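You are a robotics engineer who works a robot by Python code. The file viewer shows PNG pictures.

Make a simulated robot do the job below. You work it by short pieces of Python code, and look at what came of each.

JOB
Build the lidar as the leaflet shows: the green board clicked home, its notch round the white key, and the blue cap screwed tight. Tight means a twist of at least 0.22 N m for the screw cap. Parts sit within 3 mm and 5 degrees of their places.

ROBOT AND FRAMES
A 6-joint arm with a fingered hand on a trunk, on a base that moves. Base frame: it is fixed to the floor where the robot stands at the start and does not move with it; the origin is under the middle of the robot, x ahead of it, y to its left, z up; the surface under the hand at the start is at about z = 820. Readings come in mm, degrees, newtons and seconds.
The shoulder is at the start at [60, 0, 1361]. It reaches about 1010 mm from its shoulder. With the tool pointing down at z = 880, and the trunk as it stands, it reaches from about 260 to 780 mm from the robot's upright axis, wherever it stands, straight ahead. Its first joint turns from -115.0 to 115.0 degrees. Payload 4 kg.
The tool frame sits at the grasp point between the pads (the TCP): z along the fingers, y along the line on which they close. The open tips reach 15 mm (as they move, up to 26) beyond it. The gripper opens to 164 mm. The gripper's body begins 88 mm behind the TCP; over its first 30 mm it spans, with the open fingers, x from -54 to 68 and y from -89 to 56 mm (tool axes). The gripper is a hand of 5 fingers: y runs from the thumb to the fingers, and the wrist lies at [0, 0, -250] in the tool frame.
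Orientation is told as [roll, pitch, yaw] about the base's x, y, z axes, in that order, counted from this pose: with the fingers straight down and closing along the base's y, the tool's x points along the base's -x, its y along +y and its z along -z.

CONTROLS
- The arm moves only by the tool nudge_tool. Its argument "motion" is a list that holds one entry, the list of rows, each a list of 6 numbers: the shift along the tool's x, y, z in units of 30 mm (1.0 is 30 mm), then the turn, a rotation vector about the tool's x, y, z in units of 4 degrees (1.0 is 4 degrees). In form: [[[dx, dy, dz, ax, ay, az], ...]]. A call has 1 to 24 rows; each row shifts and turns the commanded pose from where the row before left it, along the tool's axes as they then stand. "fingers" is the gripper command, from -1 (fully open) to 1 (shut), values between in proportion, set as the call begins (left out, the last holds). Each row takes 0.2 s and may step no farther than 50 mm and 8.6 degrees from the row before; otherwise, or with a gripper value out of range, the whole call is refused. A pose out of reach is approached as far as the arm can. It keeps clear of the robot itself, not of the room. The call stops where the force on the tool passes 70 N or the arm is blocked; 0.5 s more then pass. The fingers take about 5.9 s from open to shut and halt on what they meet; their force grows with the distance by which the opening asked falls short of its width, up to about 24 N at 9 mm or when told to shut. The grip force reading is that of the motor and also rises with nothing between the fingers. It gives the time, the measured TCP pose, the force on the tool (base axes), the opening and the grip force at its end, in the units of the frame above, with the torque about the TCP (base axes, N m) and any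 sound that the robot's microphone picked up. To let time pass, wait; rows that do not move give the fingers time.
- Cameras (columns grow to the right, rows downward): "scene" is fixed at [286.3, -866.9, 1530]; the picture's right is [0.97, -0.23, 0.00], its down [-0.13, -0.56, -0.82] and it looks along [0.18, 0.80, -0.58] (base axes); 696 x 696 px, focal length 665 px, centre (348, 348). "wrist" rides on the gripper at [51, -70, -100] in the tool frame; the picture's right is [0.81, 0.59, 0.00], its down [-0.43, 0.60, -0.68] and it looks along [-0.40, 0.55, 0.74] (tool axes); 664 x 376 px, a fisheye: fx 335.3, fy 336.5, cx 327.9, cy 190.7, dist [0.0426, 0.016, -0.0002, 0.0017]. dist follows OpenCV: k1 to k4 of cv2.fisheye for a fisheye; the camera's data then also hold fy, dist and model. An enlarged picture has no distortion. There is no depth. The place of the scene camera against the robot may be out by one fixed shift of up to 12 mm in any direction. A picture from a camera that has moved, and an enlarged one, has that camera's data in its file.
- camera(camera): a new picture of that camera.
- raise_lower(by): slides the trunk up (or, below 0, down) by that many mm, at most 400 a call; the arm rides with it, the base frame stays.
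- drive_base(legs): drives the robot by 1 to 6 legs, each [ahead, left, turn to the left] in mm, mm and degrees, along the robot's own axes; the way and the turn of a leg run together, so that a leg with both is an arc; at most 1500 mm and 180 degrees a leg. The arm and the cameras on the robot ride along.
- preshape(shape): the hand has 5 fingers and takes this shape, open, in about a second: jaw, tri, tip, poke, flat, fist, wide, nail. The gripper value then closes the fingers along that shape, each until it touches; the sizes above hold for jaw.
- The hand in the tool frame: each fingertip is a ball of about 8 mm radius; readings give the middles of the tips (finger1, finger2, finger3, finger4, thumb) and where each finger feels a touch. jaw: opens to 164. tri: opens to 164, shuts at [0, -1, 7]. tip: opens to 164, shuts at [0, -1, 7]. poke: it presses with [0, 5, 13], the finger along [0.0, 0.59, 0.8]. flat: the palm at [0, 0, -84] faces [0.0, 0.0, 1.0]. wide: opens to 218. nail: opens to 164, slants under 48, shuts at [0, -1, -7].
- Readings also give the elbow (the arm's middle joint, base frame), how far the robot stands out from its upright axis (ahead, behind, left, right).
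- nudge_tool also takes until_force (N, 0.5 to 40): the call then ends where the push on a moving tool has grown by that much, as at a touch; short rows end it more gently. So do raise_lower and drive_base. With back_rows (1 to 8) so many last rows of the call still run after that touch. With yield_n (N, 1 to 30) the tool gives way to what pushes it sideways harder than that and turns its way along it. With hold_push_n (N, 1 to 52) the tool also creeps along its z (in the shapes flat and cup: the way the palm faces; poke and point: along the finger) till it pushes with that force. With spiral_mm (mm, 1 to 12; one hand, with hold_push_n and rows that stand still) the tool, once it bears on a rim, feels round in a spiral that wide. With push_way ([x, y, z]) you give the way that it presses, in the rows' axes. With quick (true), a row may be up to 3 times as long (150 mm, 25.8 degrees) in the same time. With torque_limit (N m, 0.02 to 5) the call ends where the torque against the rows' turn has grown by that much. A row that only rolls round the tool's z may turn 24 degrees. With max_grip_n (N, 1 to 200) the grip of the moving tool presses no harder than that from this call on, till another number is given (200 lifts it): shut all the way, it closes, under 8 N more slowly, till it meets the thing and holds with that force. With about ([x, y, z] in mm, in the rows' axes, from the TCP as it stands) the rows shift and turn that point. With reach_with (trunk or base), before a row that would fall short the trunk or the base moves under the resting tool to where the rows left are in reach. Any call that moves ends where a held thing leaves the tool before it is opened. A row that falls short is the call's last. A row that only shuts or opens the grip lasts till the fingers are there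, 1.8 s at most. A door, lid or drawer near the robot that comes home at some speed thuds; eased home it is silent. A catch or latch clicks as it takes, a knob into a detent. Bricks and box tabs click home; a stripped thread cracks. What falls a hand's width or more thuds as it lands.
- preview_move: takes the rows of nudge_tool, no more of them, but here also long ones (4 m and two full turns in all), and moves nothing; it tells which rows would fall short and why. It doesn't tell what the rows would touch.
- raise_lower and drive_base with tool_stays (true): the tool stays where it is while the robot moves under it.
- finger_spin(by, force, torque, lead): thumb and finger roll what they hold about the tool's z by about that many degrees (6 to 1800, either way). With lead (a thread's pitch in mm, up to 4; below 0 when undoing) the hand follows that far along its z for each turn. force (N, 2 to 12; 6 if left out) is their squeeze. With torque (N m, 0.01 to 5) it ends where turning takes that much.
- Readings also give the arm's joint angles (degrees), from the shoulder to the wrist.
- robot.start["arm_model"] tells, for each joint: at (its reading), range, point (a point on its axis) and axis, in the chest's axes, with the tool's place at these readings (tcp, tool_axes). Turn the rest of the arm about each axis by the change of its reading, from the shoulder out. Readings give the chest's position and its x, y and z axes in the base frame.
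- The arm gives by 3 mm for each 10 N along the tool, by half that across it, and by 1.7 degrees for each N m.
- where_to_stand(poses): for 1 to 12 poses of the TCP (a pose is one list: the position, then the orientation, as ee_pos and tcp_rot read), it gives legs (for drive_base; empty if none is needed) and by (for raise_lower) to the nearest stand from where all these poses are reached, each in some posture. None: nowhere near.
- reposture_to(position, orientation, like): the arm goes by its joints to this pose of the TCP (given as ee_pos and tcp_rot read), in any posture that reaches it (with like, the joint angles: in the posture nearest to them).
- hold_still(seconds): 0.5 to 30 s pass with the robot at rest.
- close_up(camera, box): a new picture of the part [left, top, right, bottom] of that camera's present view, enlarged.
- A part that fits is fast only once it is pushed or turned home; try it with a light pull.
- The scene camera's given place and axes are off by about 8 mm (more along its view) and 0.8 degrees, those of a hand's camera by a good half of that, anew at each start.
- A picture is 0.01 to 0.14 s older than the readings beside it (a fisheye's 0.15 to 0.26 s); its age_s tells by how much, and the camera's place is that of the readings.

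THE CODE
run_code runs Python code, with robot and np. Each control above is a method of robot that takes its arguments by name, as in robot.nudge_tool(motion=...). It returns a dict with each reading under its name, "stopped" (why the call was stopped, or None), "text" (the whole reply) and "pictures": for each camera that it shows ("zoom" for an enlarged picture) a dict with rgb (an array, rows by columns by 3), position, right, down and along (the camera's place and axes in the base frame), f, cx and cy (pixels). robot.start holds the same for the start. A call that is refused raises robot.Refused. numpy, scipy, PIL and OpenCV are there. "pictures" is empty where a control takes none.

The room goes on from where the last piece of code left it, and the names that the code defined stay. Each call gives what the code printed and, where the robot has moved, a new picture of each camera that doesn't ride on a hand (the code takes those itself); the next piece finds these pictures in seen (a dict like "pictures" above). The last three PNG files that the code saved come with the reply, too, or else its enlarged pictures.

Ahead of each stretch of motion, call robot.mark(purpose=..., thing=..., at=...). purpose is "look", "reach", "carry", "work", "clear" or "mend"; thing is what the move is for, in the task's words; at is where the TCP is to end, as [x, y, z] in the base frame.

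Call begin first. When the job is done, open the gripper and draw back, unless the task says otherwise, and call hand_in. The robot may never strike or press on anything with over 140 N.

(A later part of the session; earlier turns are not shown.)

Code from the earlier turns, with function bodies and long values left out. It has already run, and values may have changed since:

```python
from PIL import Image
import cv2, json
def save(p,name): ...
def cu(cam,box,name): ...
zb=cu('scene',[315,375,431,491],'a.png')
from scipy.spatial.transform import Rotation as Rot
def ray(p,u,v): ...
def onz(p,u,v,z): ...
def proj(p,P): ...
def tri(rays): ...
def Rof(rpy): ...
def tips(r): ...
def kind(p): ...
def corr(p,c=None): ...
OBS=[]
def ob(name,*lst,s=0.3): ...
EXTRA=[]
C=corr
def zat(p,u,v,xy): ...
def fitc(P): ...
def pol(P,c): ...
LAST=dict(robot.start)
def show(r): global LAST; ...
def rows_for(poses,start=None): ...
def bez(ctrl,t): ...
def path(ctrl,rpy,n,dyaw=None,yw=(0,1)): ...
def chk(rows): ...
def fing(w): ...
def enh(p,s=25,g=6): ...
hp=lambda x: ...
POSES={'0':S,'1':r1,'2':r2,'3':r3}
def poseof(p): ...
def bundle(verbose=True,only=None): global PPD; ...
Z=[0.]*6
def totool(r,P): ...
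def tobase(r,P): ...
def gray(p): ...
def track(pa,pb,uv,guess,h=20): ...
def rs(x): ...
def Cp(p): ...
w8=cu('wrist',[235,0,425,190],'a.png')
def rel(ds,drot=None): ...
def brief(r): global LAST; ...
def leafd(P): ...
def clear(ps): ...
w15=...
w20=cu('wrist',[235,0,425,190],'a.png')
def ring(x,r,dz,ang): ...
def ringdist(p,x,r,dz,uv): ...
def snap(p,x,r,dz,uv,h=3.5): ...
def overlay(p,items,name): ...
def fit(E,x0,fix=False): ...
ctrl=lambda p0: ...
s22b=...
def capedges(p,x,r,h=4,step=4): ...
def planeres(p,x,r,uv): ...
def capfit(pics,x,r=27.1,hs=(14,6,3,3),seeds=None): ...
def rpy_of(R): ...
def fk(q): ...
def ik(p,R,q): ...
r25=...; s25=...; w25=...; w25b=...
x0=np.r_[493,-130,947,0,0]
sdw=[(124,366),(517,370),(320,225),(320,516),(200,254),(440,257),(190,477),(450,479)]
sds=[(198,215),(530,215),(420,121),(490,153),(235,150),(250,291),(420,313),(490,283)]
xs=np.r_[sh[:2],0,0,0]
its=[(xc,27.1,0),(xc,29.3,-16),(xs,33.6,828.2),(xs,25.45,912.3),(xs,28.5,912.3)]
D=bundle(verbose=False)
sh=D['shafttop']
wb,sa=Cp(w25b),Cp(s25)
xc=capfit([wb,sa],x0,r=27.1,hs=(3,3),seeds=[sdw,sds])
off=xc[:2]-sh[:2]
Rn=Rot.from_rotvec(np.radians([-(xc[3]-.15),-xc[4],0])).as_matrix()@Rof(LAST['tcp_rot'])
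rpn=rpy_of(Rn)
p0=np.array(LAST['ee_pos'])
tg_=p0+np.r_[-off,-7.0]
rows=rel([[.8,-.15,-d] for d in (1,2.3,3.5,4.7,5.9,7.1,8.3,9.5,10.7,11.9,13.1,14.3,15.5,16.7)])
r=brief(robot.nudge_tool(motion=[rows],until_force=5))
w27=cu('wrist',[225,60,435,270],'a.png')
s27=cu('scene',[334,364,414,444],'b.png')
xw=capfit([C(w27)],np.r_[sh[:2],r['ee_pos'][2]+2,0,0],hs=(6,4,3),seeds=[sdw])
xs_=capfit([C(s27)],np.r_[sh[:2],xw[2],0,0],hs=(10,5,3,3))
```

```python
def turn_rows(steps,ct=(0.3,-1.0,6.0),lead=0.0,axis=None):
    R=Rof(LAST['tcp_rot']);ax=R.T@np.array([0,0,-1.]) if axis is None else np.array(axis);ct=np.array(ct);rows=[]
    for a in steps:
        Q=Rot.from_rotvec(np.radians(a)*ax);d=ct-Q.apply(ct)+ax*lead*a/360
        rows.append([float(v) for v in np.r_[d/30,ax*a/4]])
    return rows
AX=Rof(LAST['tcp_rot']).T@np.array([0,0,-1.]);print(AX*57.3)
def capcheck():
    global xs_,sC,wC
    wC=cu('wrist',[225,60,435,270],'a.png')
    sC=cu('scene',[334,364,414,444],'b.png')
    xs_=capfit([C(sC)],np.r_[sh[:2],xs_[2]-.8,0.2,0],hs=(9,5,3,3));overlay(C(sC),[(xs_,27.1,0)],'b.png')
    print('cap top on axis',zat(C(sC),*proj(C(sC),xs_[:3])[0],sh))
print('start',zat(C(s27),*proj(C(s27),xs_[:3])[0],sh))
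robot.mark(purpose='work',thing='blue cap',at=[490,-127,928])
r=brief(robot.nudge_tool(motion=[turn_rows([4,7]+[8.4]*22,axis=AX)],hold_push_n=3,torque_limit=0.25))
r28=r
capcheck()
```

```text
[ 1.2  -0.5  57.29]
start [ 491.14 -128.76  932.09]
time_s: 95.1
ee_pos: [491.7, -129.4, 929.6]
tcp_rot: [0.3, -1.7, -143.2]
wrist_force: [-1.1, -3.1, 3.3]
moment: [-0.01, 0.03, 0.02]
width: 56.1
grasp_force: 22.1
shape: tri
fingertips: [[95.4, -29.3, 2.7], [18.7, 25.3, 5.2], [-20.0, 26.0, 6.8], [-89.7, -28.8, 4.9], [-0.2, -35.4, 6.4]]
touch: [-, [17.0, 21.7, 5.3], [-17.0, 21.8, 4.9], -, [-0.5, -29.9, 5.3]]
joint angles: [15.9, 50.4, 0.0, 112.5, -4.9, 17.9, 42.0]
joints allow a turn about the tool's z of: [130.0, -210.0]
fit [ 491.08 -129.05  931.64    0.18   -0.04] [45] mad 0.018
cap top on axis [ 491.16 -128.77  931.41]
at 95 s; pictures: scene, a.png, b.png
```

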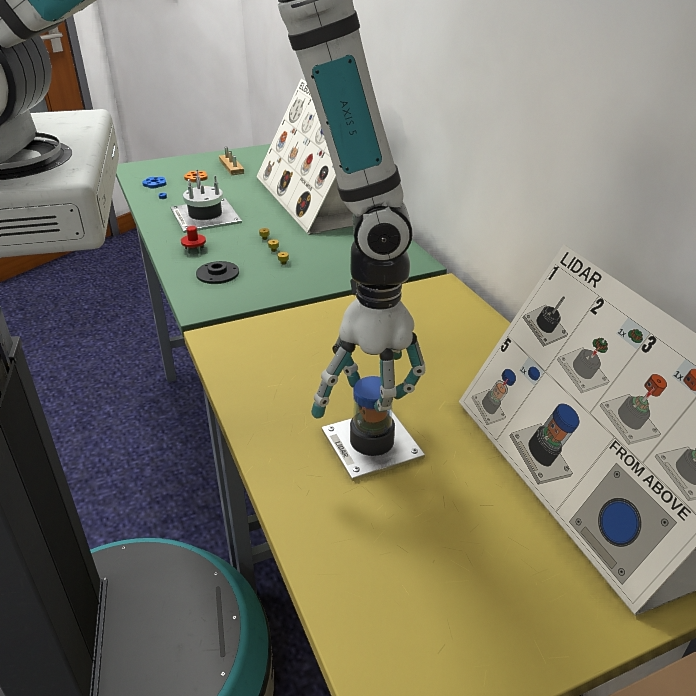

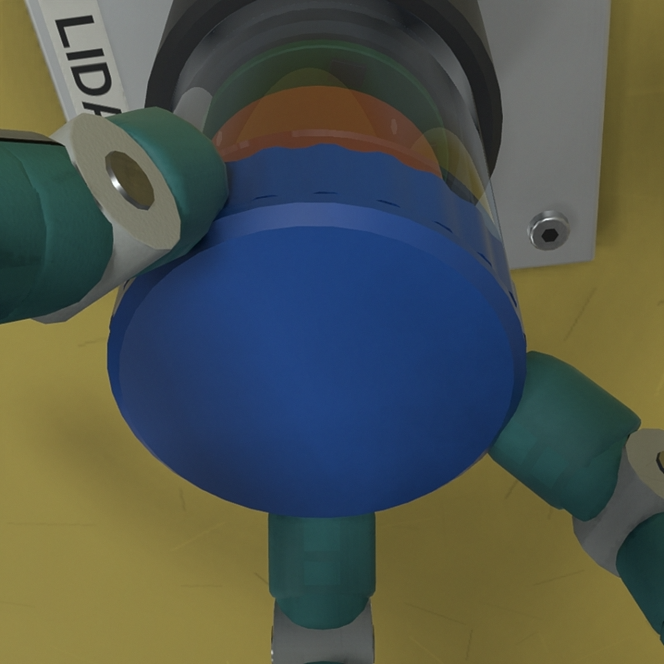

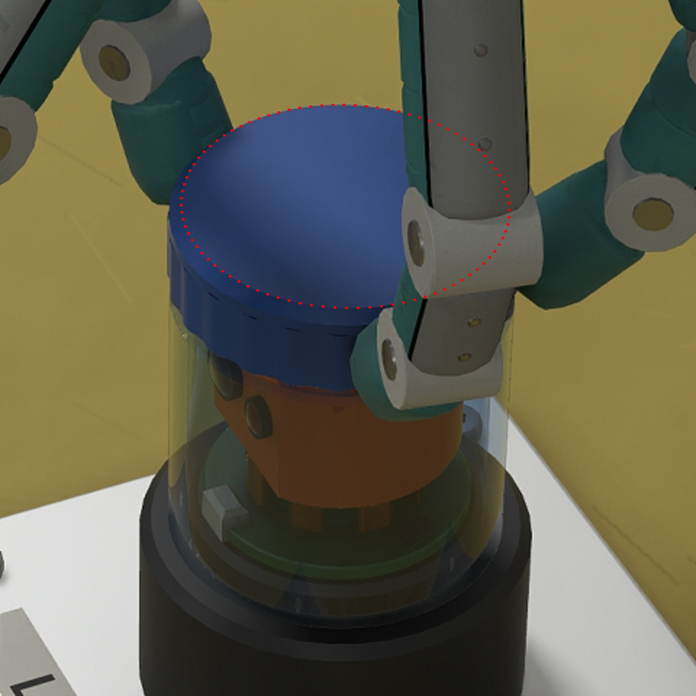

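```python
rows=turn_rows([6]+[8.4]*14+[5],axis=AX,lead=0)
d=Rof(LAST['tcp_rot']).T@np.array([-.3,-.6,0])/30
rows[0][0]+=float(d[0]);rows[0][1]+=float(d[1])
pv=robot.preview_move(motion=[rows])['text'];print(pv)
if 'every row is in reach' in pv:
    r=brief(robot.nudge_tool(motion=[rows],hold_push_n=3,torque_limit=0.25))
    r29=r
    capcheck()
```

```text
every row is in reach
fingertips at the last pose, as now bent (base frame): [[518.0, -225.0, 924.0], [464.0, -147.0, 924.0], [465.0, -108.0, 924.0], [522.0, -41.0, 926.0], [525.0, -130.0, 923.0]]
time_s: 98.6
ee_pos: [489.6, -129.1, 929.0]
tcp_rot: [0.5, -1.3, 88.3]
wrist_force: [-1.1, 0.5, 2.3]
moment: [0.06, -0.01, 0.01]
width: 55.8
grasp_force: 22.1
shape: tri
fingertips: [[95.4, -29.3, 2.7], [19.3, 26.3, 6.0], [-20.0, 26.9, 5.8], [-89.7, -28.8, 4.9], [-0.7, -34.5, 4.6]]
touch: [-, [16.9, 22.3, 4.3], [-17.3, 21.7, 4.7], -, [0.1, -30.1, 5.1]]
joint angles: [17.4, 50.4, 0.0, 112.7, 3.7, 17.9, 160.7]
joints allow a turn about the tool's z of: [10.0, -330.0]
fit [ 491.02 -129.21  931.32    0.2     0.06] [90] mad 0.012
cap top on axis [ 491.15 -128.77  930.96]
at 99 s; pictures: scene, a.png, b.png
```

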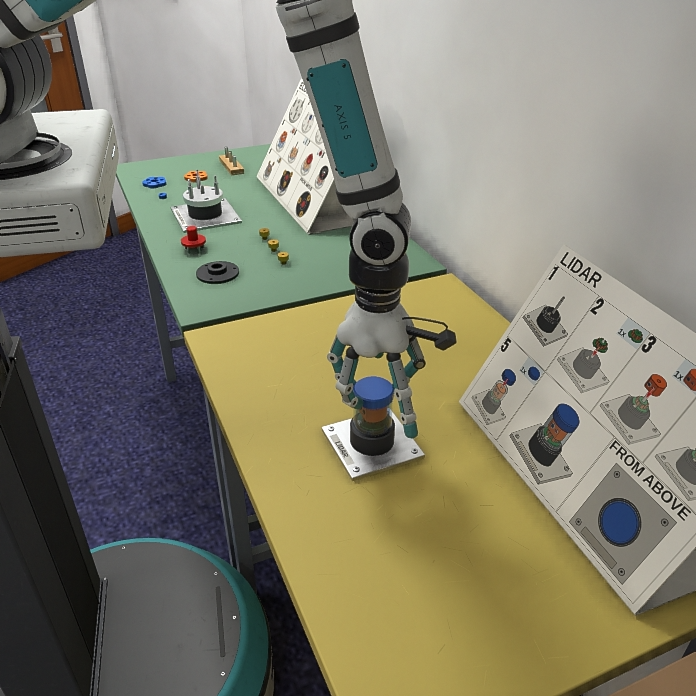

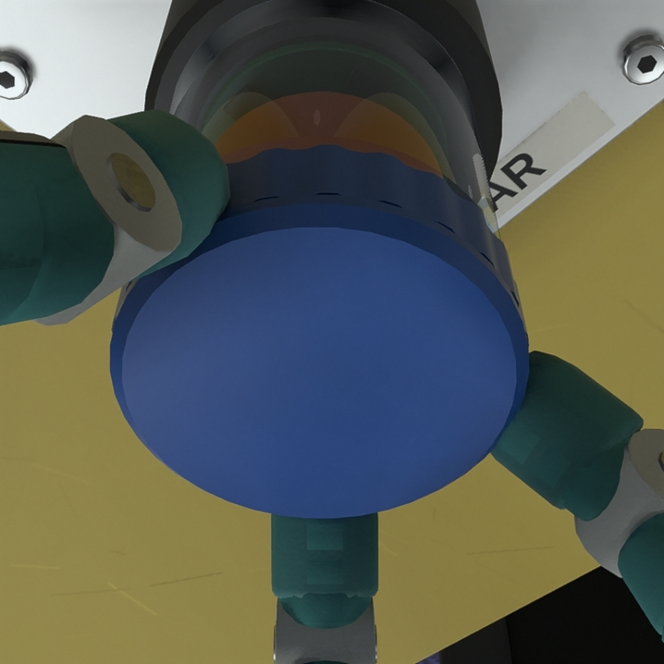

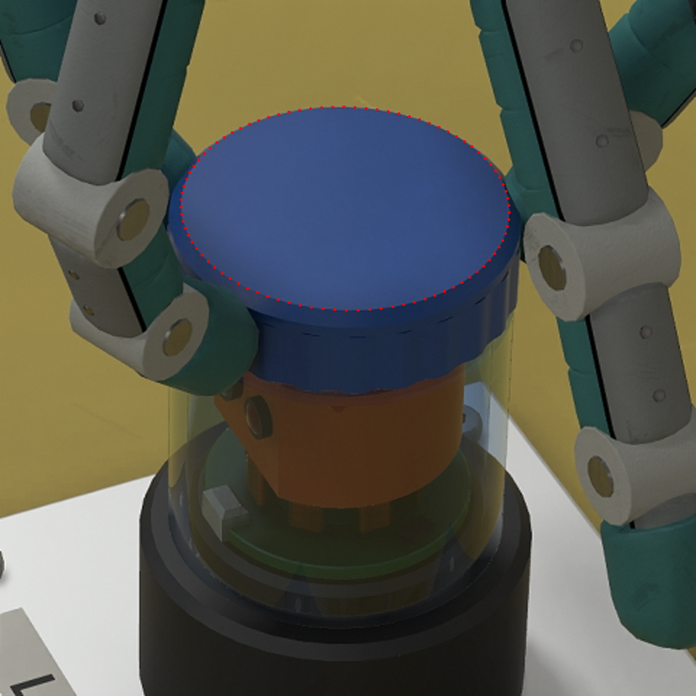

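```python
def roll(steps): return [[0.,0.,0.,0.,0.,float(a)/4] for a in steps]
rows=[Z]+rows_for([([490.8,-128.7,927.8],[0,0,88.3+6])])+roll([-16]+[-23.7]*12+[-18,-8.6])
chk(rows)
pv=robot.preview_move(motion=[rows])['text'];print(pv)
if 'every row is in reach' in pv:
    robot.mark(purpose='work',thing='blue cap',at=[490.8,-128.7,927])
    r=brief(robot.nudge_tool(motion=[rows],fingers=fing(72)))
    r30=r
    capcheck()
    xw=capfit([C(wC)],np.r_[sh[:2],931,0,0],hs=(16,8,4,3));print(totool(r,xw[:3]));overlay(C(wC),[(xw,27.1,0)],'a.png')
```

```text
rows 17 max mm 1.7435595774162942 max deg 23.7
every row is in reach
fingertips at the last pose, as now bent (base frame): [[472.0, -226.0, 925.0], [459.0, -133.0, 922.0], [477.0, -98.0, 921.0], [559.0, -64.0, 922.0], [521.0, -145.0, 922.0]]
time_s: 103.6
ee_pos: [490.8, -129.4, 927.1]
tcp_rot: [0.3, 0.3, 61.5]
wrist_force: [0.5, 0.3, -0.4]
moment: [0.02, -0.02, 0.02]
width: 72.5
grasp_force: 0.0
shape: tri
fingertips: [[113.3, -35.3, -10.3], [24.8, 35.8, 6.0], [-26.0, 36.4, 6.4], [-113.0, -36.9, -11.5], [0.6, -43.4, 7.1]]
joint angles: [16.5, 50.5, 0.0, 113.0, -0.8, 16.8, -167.0]
joints allow a turn about the tool's z of: [340.0, 0.0]
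fit [ 491.1  -128.92  931.1     0.24   -0.02] [66] mad 0.004
cap top on axis [ 491.14 -128.77  930.97]
fit [ 490.26 -129.02  930.67   -0.     -0.01] [90] mad 0.025
[-0.06  0.67 -3.57]
at 104 s; pictures: scene, b.png, a.png
```

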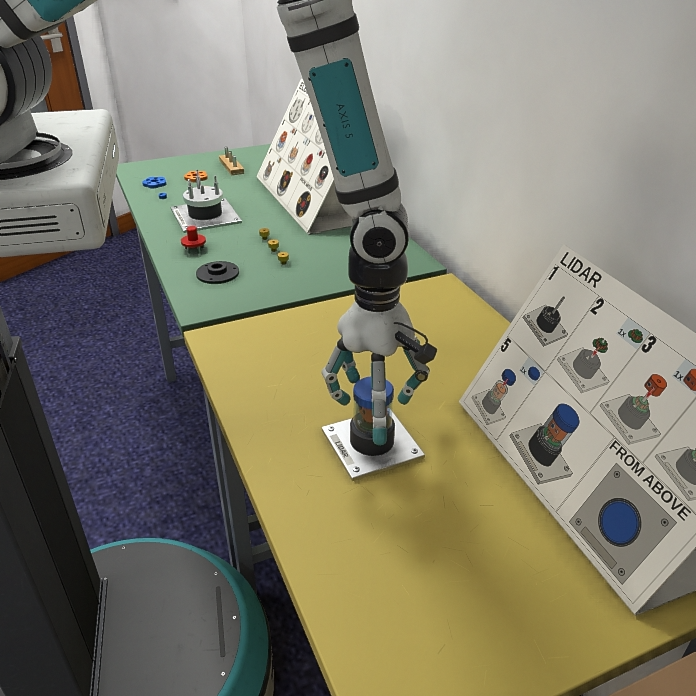

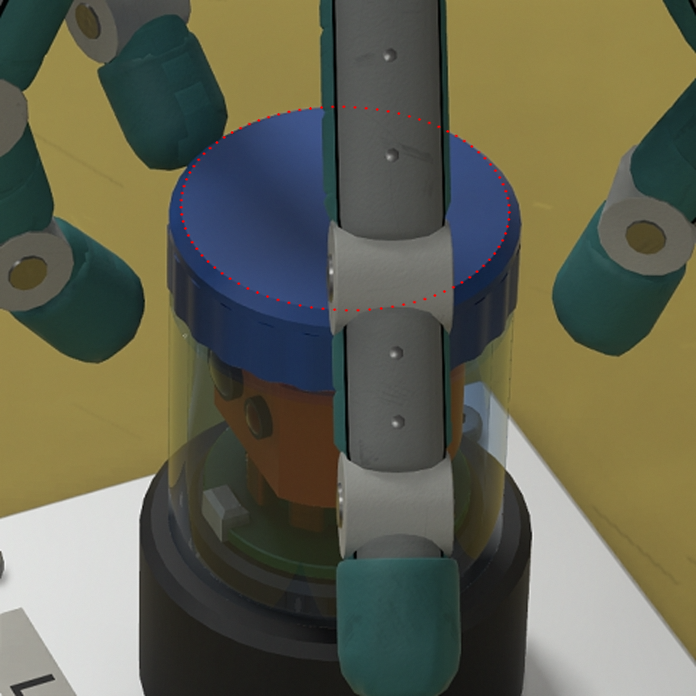

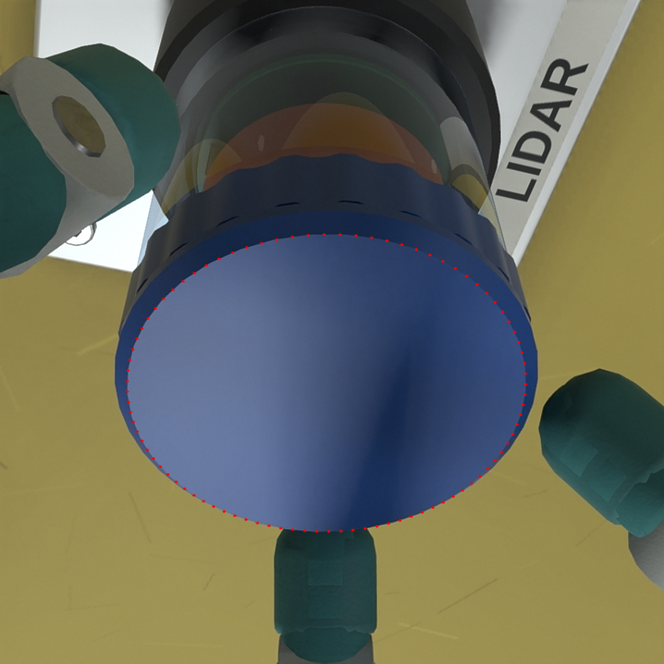

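```python
r=brief(robot.nudge_tool(motion=[[Z]],fingers=1,max_grip_n=10))
if r['grasp_force']>6:
    r=brief(robot.nudge_tool(motion=[roll([7,12]+[14.8]*20+[12,7])],hold_push_n=2,torque_limit=0.2))
    r31=r
    capcheck()
```

```text
time_s: 105.5
ee_pos: [490.6, -129.7, 926.7]
tcp_rot: [0.3, 0.4, 61.3]
wrist_force: [-0.8, -0.2, -0.1]
mean force: [-0.21, 0.24, 0.18]
moment: [-0.06, 0.04, 0.01]
width: 53.6
grasp_force: 10.6
shape: tri
fingertips: [[104.8, -34.2, -4.3], [19.7, 27.5, 7.0], [-20.4, 27.7, 5.5], [-104.9, -33.9, -3.9], [0.3, -32.8, 6.1]]
touch: [-, [16.5, 22.7, 5.7], [-17.0, 23.2, 6.4], -, [0.2, -29.9, 6.6]]
joint angles: [16.5, 50.6, 0.0, 112.9, -1.0, 16.9, -166.9]
joints allow a turn about the tool's z of: [340.0, 0.0]
time_s: 110.7
ee_pos: [489.2, -128.5, 925.2]
tcp_rot: [0.4, 0.0, 87.2]
wrist_force: [-3.3, -1.4, 1.4]
moment: [0.0, 0.04, 0.06]
width: 54.2
grasp_force: 10.4
shape: tri
fingertips: [[100.2, -31.7, 0.6], [20.2, 26.7, 5.6], [-20.1, 27.1, 7.2], [-89.4, -29.6, 5.3], [0.3, -32.8, 6.1]]
touch: [-, [17.2, 22.6, 5.8], [-17.2, 22.9, 6.9], -, [0.5, -29.5, 5.8]]
joint angles: [16.7, 50.8, 0.0, 112.7, -0.2, 16.9, 166.4]
joints allow a turn about the tool's z of: [0.0, -340.0]
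fit [ 491.05 -129.1   930.08    0.23    0.05] [90] mad 0.018
cap top on axis [ 491.14 -128.76  929.81]
at 111 s; pictures: scene, a.png, b.png
```

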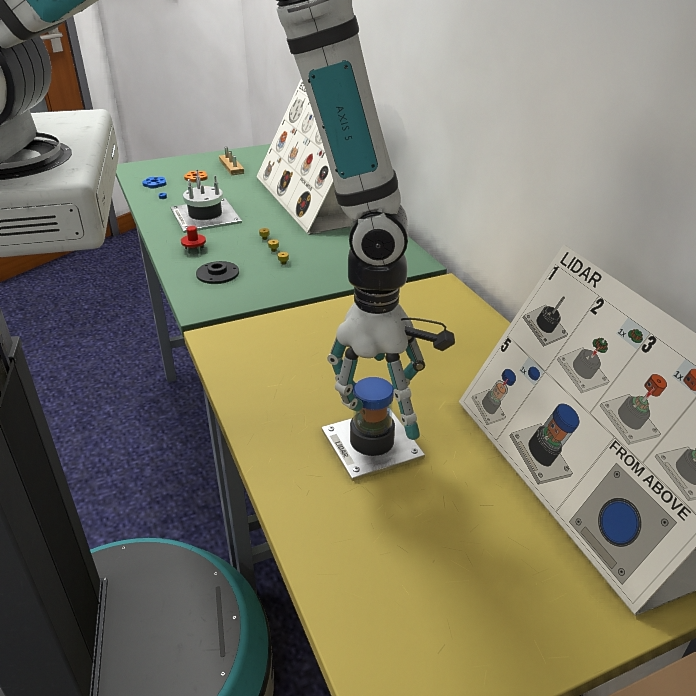

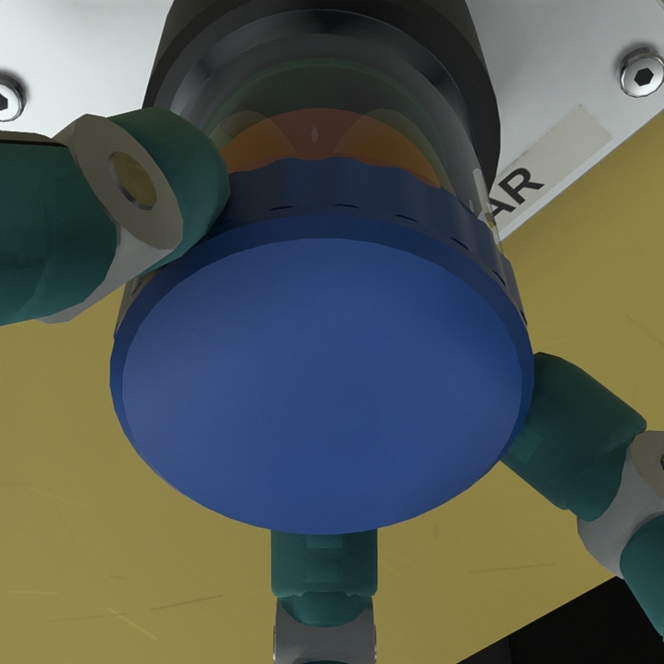

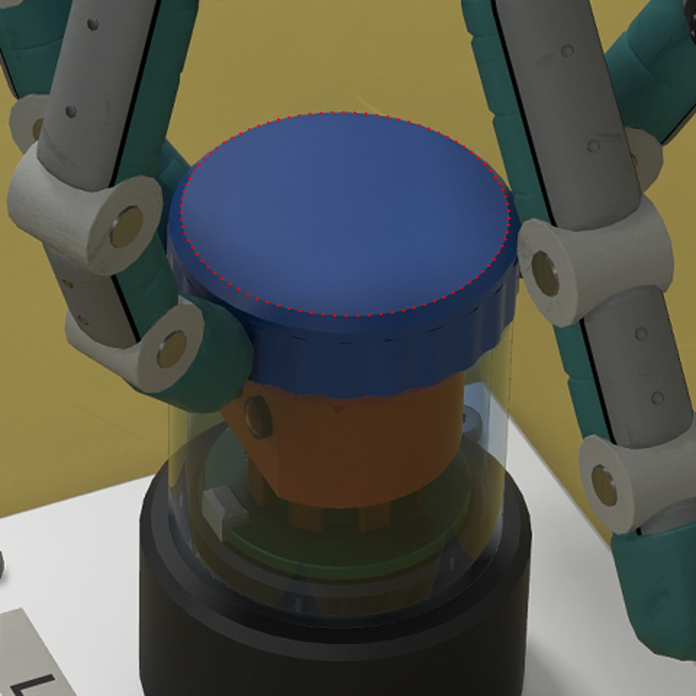

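```python
print('tube top',zat(C(s22b),351.5,196.5,sh))
d=Rof(LAST['tcp_rot']).T@np.array([-.7,-.2,0.5])/30
rows=[Z,[float(d[0]),float(d[1]),float(d[2]),0,0,-7/4]]+roll([-16]+[-23.7]*12+[-18,-8.6])
r=brief(robot.nudge_tool(motion=[rows],fingers=fing(70)))
r=brief(robot.nudge_tool(motion=[[Z]],fingers=1,max_grip_n=9))
if r['grasp_force']>5:
    wA=cu('wrist',[225,60,435,270],'c.png')
    r=brief(robot.nudge_tool(motion=[roll([6,9,10,10,10,10,10,12,15]+[17]*13+[13,8])],hold_push_n=2,torque_limit=0.18))
    r32=r
    capcheck()
```

```text
tube top [ 491.18 -128.78  912.33]
time_s: 115.7
ee_pos: [490.0, -129.2, 925.3]
tcp_rot: [0.3, 0.5, 61.9]
wrist_force: [0.7, -0.1, 0.0]
moment: [0.03, 0.03, 0.03]
width: 71.2
grasp_force: 0.1
shape: tri
fingertips: [[108.1, -34.8, -6.2], [25.3, 35.0, 5.5], [-25.2, 34.7, 7.3], [-111.6, -36.1, -9.9], [0.4, -42.4, 5.1]]
joint angles: [16.6, 50.8, 0.0, 112.8, -1.3, 16.8, -167.2]
joints allow a turn about the tool's z of: [340.0, 0.0]
time_s: 117.4
ee_pos: [489.8, -128.9, 925.1]
tcp_rot: [0.3, 0.5, 61.5]
wrist_force: [-0.2, 1.0, 0.8]
mean force: [-0.41, 0.35, 0.1]
moment: [-0.01, -0.03, 0.01]
width: 54.3
grasp_force: 8.8
shape: tri
fingertips: [[101.7, -33.0, -2.0], [19.7, 27.9, 6.6], [-19.6, 27.5, 7.3], [-103.4, -32.7, -3.0], [-0.4, -35.5, 5.8]]
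touch: [-, [16.6, 22.2, 5.6], [-16.9, 23.1, 7.3], -, [0.0, -29.0, 6.0]]
joint angles: [16.6, 50.8, 0.0, 112.8, -1.2, 16.7, -167.0]
joints allow a turn about the tool's z of: [340.0, 0.0]
time_s: 122.8
ee_pos: [489.1, -128.7, 924.3]
tcp_rot: [0.3, -0.1, 87.5]
wrist_force: [-1.0, -1.3, 1.5]
moment: [0.05, -0.01, 0.02]
width: 54.2
grasp_force: 9.0
shape: tri
fingertips: [[96.8, -31.4, 1.9], [19.7, 27.9, 6.6], [-20.1, 27.1, 7.8], [-88.3, -29.4, 5.3], [-0.4, -35.5, 5.8]]
touch: [-, [16.2, 21.9, 6.2], [-16.5, 23.0, 6.5], -, [0.5, -29.1, 5.7]]
joint angles: [16.8, 51.0, 0.0, 112.8, 0.4, 16.5, 165.3]
joints allow a turn about the tool's z of: [0.0, -340.0]
fit [ 491.01 -129.24  929.05    0.22    0.05] [90] mad 0.017
cap top on axis [ 491.14 -128.76  928.67]
at 123 s; pictures: scene, c.png, a.png, b.png
```

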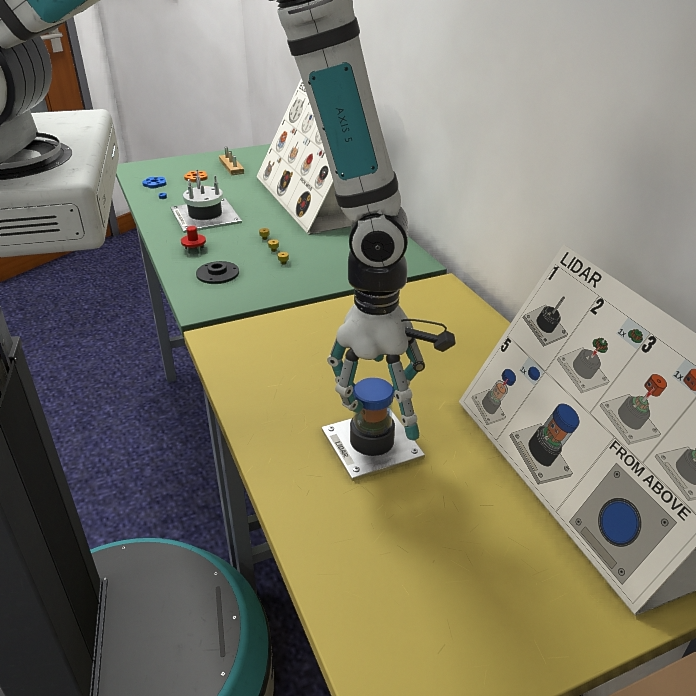

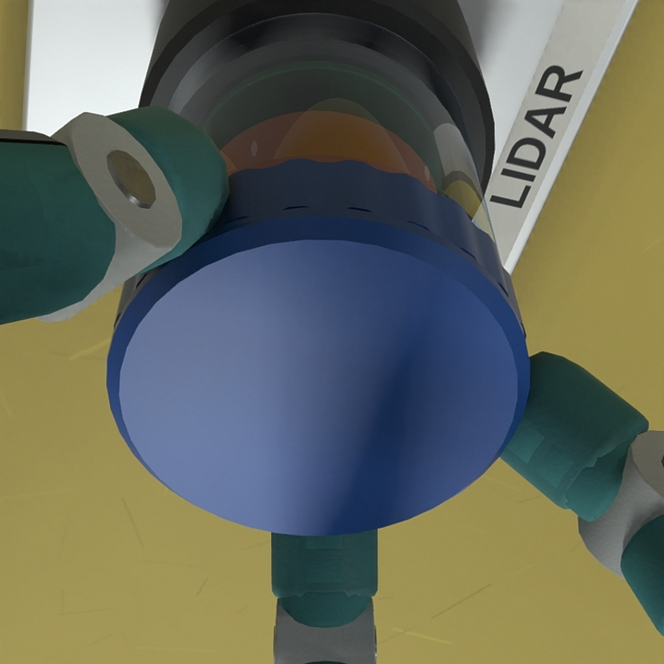

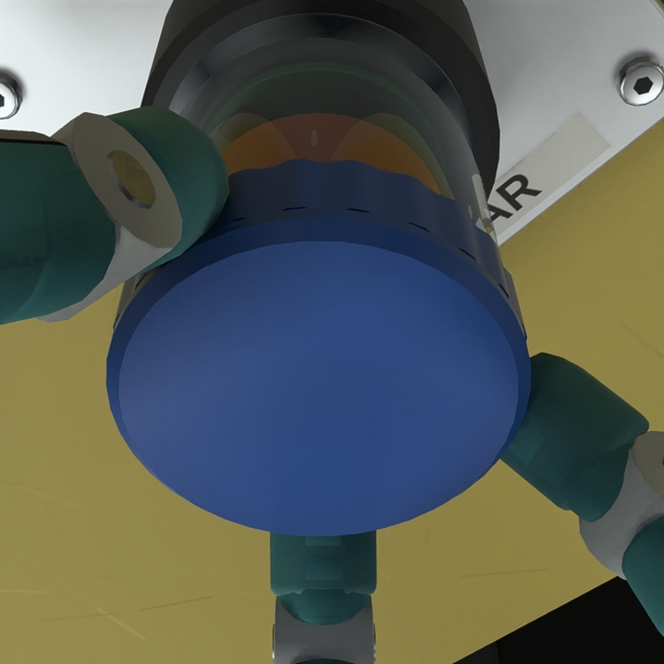

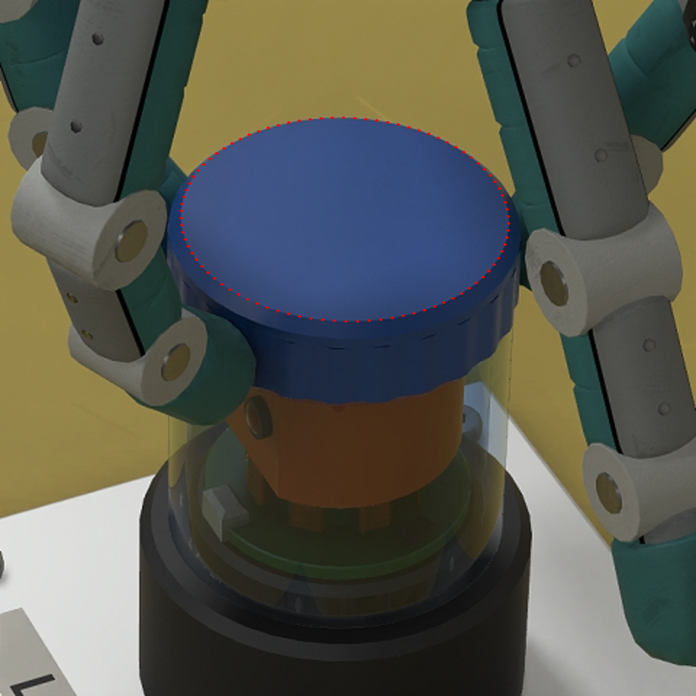

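```python
d=Rof(LAST['tcp_rot']).T@np.array([-.1,-.2,0.4])/30
rows=[Z,[float(d[0]),float(d[1]),float(d[2]),0,0,-7/4]]+roll([-16]+[-23.5]*7+[-15,-7.5])
r=brief(robot.nudge_tool(motion=[rows],fingers=fing(70)))
r=brief(robot.nudge_tool(motion=[[Z]],fingers=1,max_grip_n=14))
if r['grasp_force']>8:
    wA=cu('wrist',[225,60,435,270],'c.png');rA=r
    r=brief(robot.nudge_tool(motion=[roll([6,10,11,11,10,8,6,5]+[4]*16)],hold_push_n=2,torque_limit=0.2))
    r33=r
    capcheck()
```

```text
time_s: 126.7
ee_pos: [489.6, -128.5, 924.5]
tcp_rot: [-0.4, 0.1, -62.4]
wrist_force: [0.1, 0.0, 0.0]
moment: [0.0, 0.0, 0.0]
width: 71.0
grasp_force: 0.0
shape: tri
fingertips: [[111.2, -35.3, -9.3], [24.5, 34.4, 5.4], [-25.2, 34.9, 6.4], [-112.3, -35.8, -10.5], [-0.7, -42.4, 6.1]]
joint angles: [16.7, 51.0, 0.0, 112.6, -0.2, 16.7, -44.1]
joints allow a turn about the tool's z of: [210.0, -130.0]
time_s: 128.4
ee_pos: [489.5, -128.5, 924.0]
tcp_rot: [-0.4, 0.2, -62.6]
wrist_force: [0.1, -0.3, 0.1]
mean force: [0.02, 0.17, -0.07]
moment: [0.0, 0.03, 0.0]
width: 54.5
grasp_force: 13.7
shape: tri
fingertips: [[100.5, -32.1, -0.6], [19.7, 27.9, 6.6], [-19.9, 28.1, 5.9], [-103.2, -33.7, -2.7], [0.4, -33.3, 6.3]]
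touch: [-, [16.3, 23.1, 5.7], [-16.8, 23.5, 6.0], -, [0.2, -28.2, 5.6]]
joint angles: [16.7, 51.1, 0.0, 112.6, -0.3, 16.7, -43.8]
joints allow a turn about the tool's z of: [210.0, -130.0]
time_s: 133.4
ee_pos: [490.9, -129.3, 923.8]
tcp_rot: [-0.2, -0.2, -170.2]
wrist_force: [1.1, 1.9, 0.4]
moment: [0.04, -0.01, 0.15]
width: 53.9
grasp_force: 13.9
shape: tri
fingertips: [[98.4, -32.3, 0.6], [19.7, 27.9, 6.6], [-19.9, 28.1, 5.9], [-99.6, -32.0, -0.3], [-0.3, -33.5, 6.2]]
touch: [-, [16.7, 23.2, 6.4], [-17.2, 22.6, 6.1], -, [-1.5, -29.0, 6.4]]
joint angles: [16.8, 51.0, 0.0, 112.9, 0.2, 16.3, 63.3]
joints allow a turn about the tool's z of: [110.0, -230.0]
stopped in row 19: the torque grew by the amount asked; the commanded pose is now the measured one
fit [ 491.03 -129.14  928.6     0.22   -0.  ] [61] mad 0.031
cap top on axis [ 491.13 -128.76  928.29]
at 133 s; pictures: scene, c.png, a.png, b.png
```

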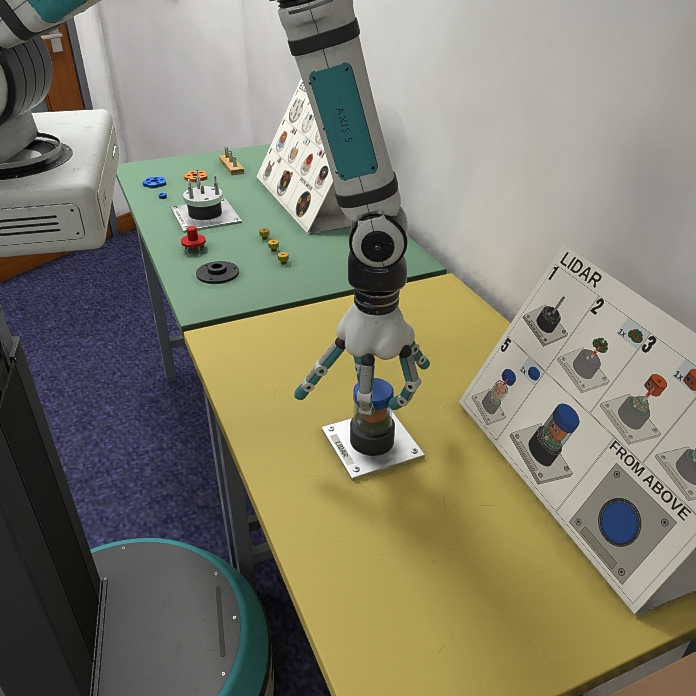

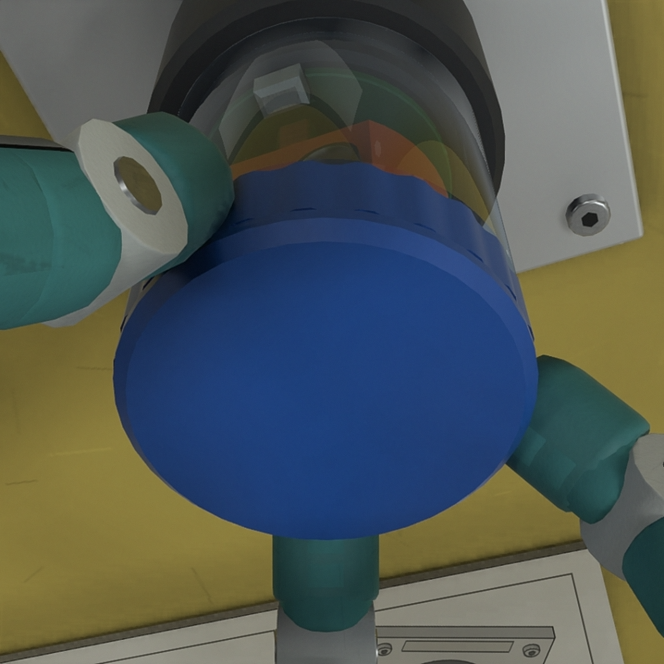

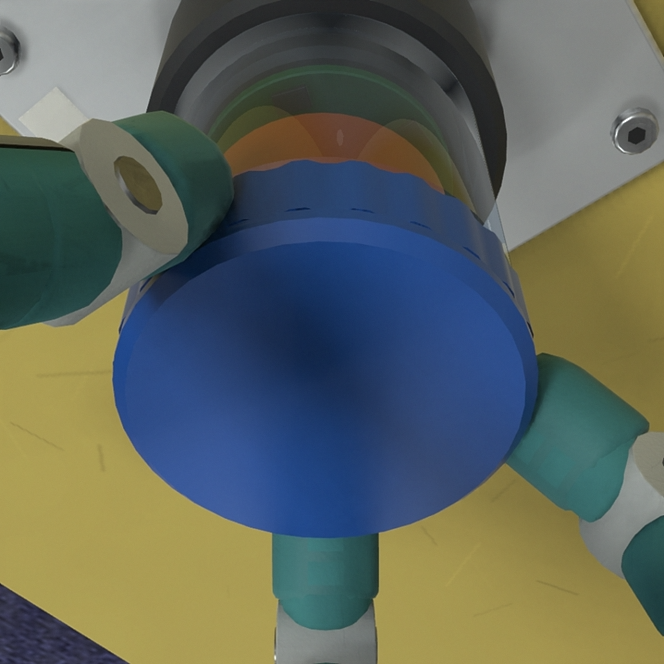

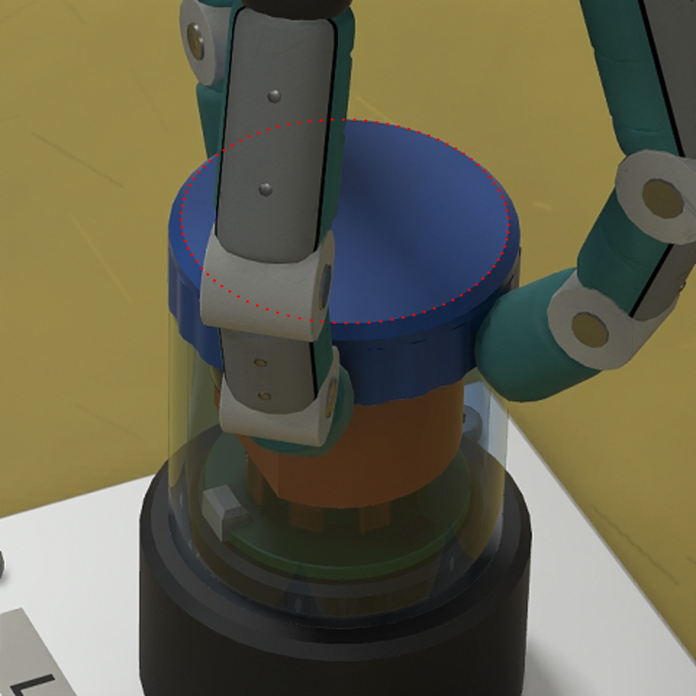

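```python
r=brief(robot.nudge_tool(motion=[roll([1.5]*14)],torque_limit=0.19))
r34=r
capcheck()
```

```text
time_s: 136.1
ee_pos: [490.9, -129.2, 923.9]
tcp_rot: [-0.2, 0.0, -177.4]
wrist_force: [1.4, 1.3, 0.4]
moment: [0.02, 0.0, 0.27]
width: 53.5
grasp_force: 14.1
shape: tri
fingertips: [[98.4, -32.3, 0.6], [19.7, 27.9, 6.6], [-19.9, 28.1, 5.9], [-99.6, -32.0, -0.3], [-0.3, -33.5, 6.2]]
touch: [-, [17.0, 23.0, 5.9], [-17.0, 23.3, 5.9], -, [-0.3, -29.0, 5.4]]
joint angles: [16.8, 51.0, 0.0, 112.9, 0.3, 16.1, 70.4]
joints allow a turn about the tool's z of: [100.0, -240.0]
stopped in row 6: the torque grew by the amount asked; the commanded pose is now the measured one
fit [ 491.13 -128.78  928.29    0.23   -0.03] [54] mad 0.011
cap top on axis [ 491.14 -128.76  928.28]
at 136 s; pictures: scene, a.png, b.png
```

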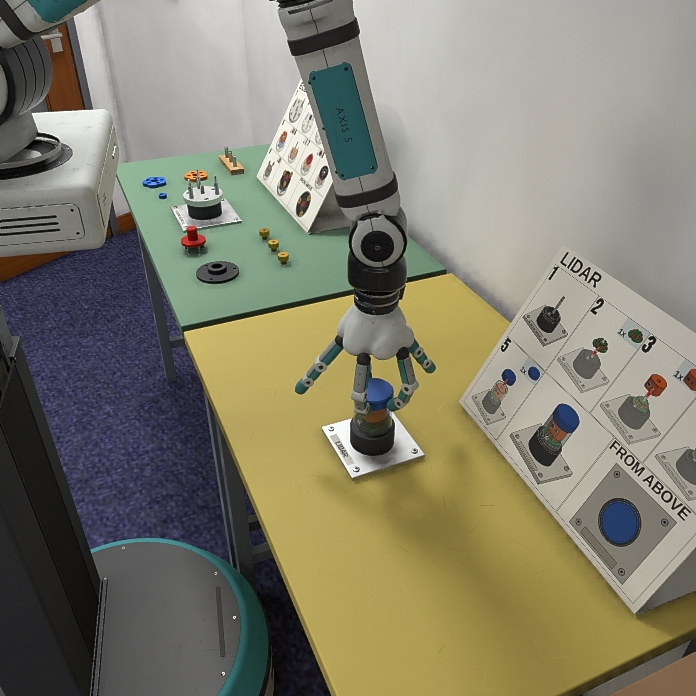

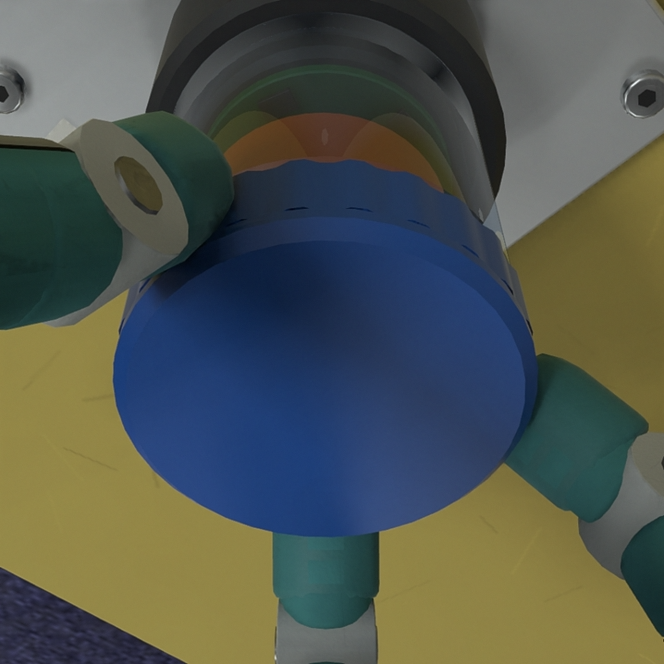

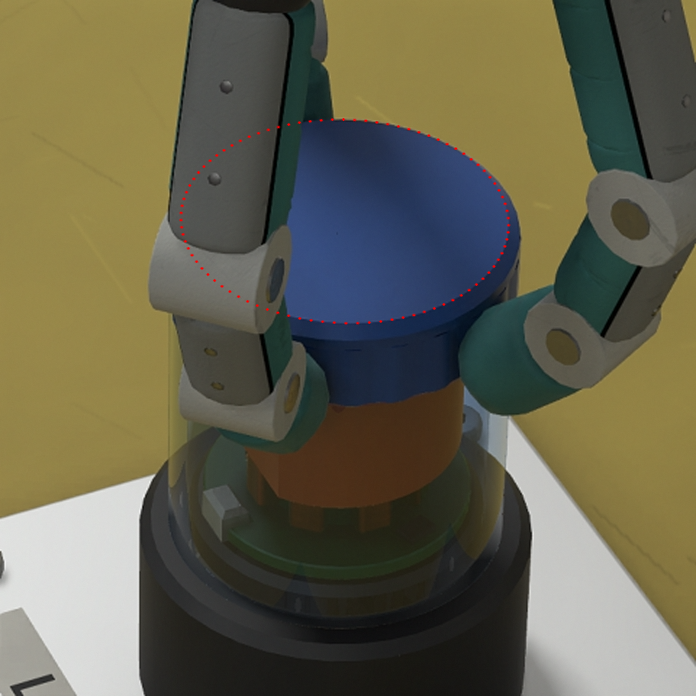

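```python
p0=np.array(LAST['ee_pos']);tg_=p0+[-10,10,140]
robot.mark(purpose='clear',thing='blue cap',at=list(tg_))
ps=path([p0+[0,0,80],tg_],LAST['tcp_rot'],9);rows=rows_for(ps);chk(rows);print(clear(ps))
pv=robot.preview_move(motion=[rows])['text'];print(pv)
r=brief(robot.nudge_tool(motion=[[Z]],fingers=fing(76)))
r=brief(robot.nudge_tool(motion=[rows],fingers=-1))
sF=cu('scene',[334,372,414,452],'a.png')
xs_=capfit([C(sF)],np.r_[sh[:2],928.3,0.2,0],hs=(5,3,3));print('cap top',zat(C(sF),*proj(C(sF),xs_[:3])[0],sh),sh)
sG=cu('scene',[315,375,431,491],'b.png');print('plate screw shift',track(zb,sG,(248,565),np.zeros(2),h=25),track(zb,sG,(598,455),np.zeros(2),h=25))
sH=cu('scene',[342,384,402,444],'c.png')
im=(255*(sH['rgb']/255.)**0.6).astype(np.uint8)
for uv in [(193,305),(279,432),(246,324)]: cv2.circle(im,uv,2,(255,0,0),-1)
Image.fromarray(im).save('c.png')
```

```text
rows 9 max mm 20.928331345570115 max deg 0.0
107.11504569200412
every row is in reach
fingertips at the last pose, as now bent (base frame): [[578.0, -83.0, 1062.0], [502.0, -146.0, 1057.0], [462.0, -147.0, 1057.0], [380.0, -90.0, 1064.0], [479.0, -84.0, 1058.0]]
time_s: 137.8
ee_pos: [490.5, -129.7, 924.1]
tcp_rot: [0.0, -0.1, -177.9]
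wrist_force: [-0.2, 0.3, -0.4]
mean force: [0.3, 0.22, -0.18]
moment: [-0.02, 0.01, 0.01]
width: 76.0
grasp_force: 0.0
shape: tri
fingertips: [[106.1, -33.3, -4.9], [26.8, 37.1, 6.5], [-27.4, 37.1, 6.6], [-111.5, -36.0, -11.2], [0.3, -45.7, 7.3]]
joint angles: [16.8, 51.0, 0.0, 113.0, 0.0, 16.1, 71.0]
joints allow a turn about the tool's z of: [100.0, -240.0]
time_s: 140.2
ee_pos: [481.2, -119.4, 1063.6]
tcp_rot: [0.0, -0.2, -177.8]
wrist_force: [-0.7, 0.0, 0.1]
moment: [-0.01, 0.04, 0.03]
width: 164.0
grasp_force: 0.0
shape: tri
fingertips: [[112.4, -36.0, -11.5], [53.3, 73.1, 7.5], [-52.8, 72.8, 7.0], [-111.5, -36.0, -11.2], [0.8, -90.0, 6.5]]
joint angles: [15.8, 29.3, 0.0, 121.7, 0.0, 29.1, 72.0]
joints allow a turn about the tool's z of: [100.0, -240.0]
fit [ 491.07 -129.01  928.51    0.24    0.02] [90] mad 0.011
cap top [ 491.14 -128.76  928.31] [ 491.06 -128.74  922.26]
plate screw shift (array([247.95, 564.95]), 0.9926972389221191) (array([597.95, 454.95]), 0.9980660676956177)
at 140 s; pictures: scene, a.png, b.png, c.png
```

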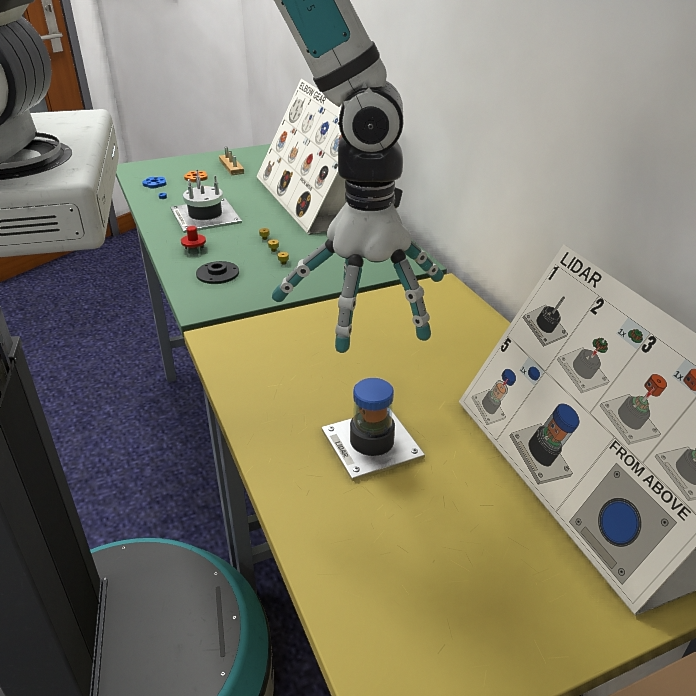

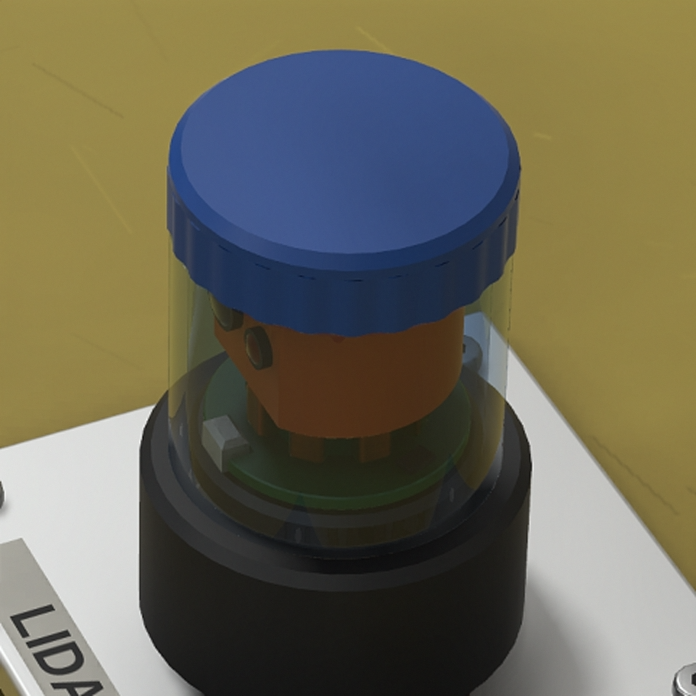

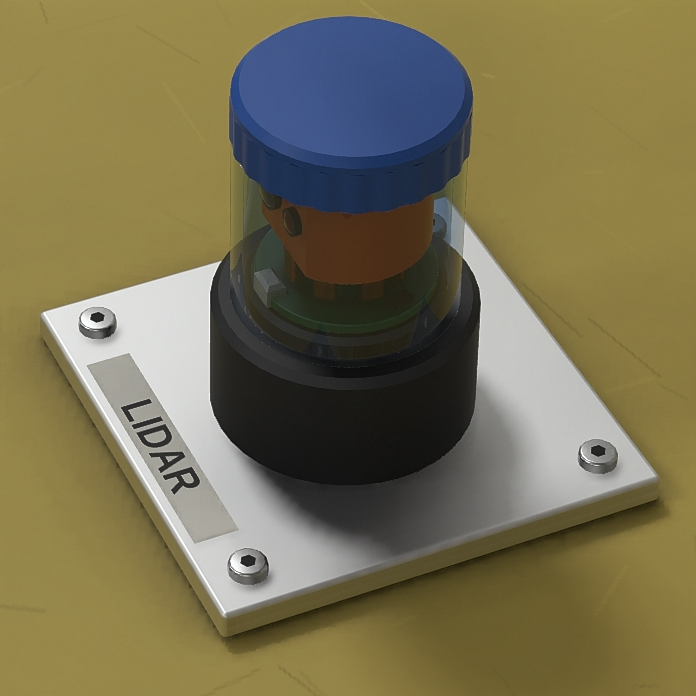

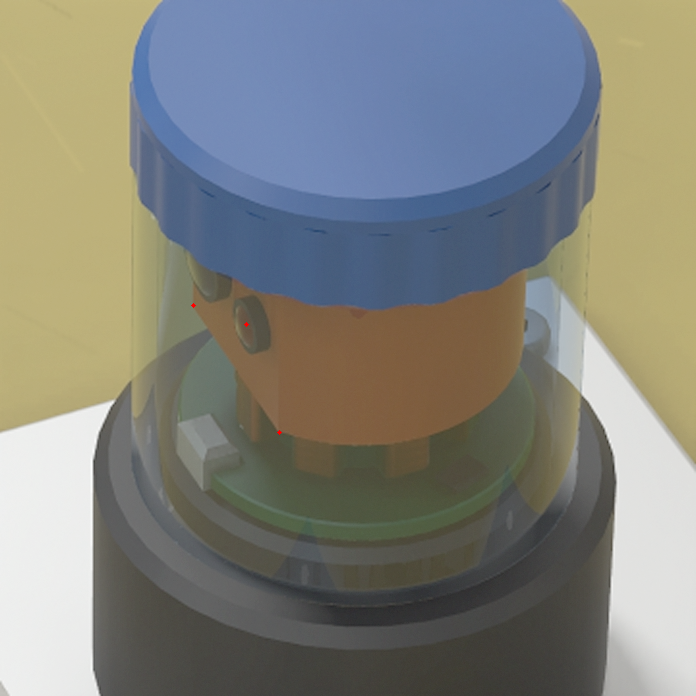

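Request:
hand_in()

```text
Handed in.
```

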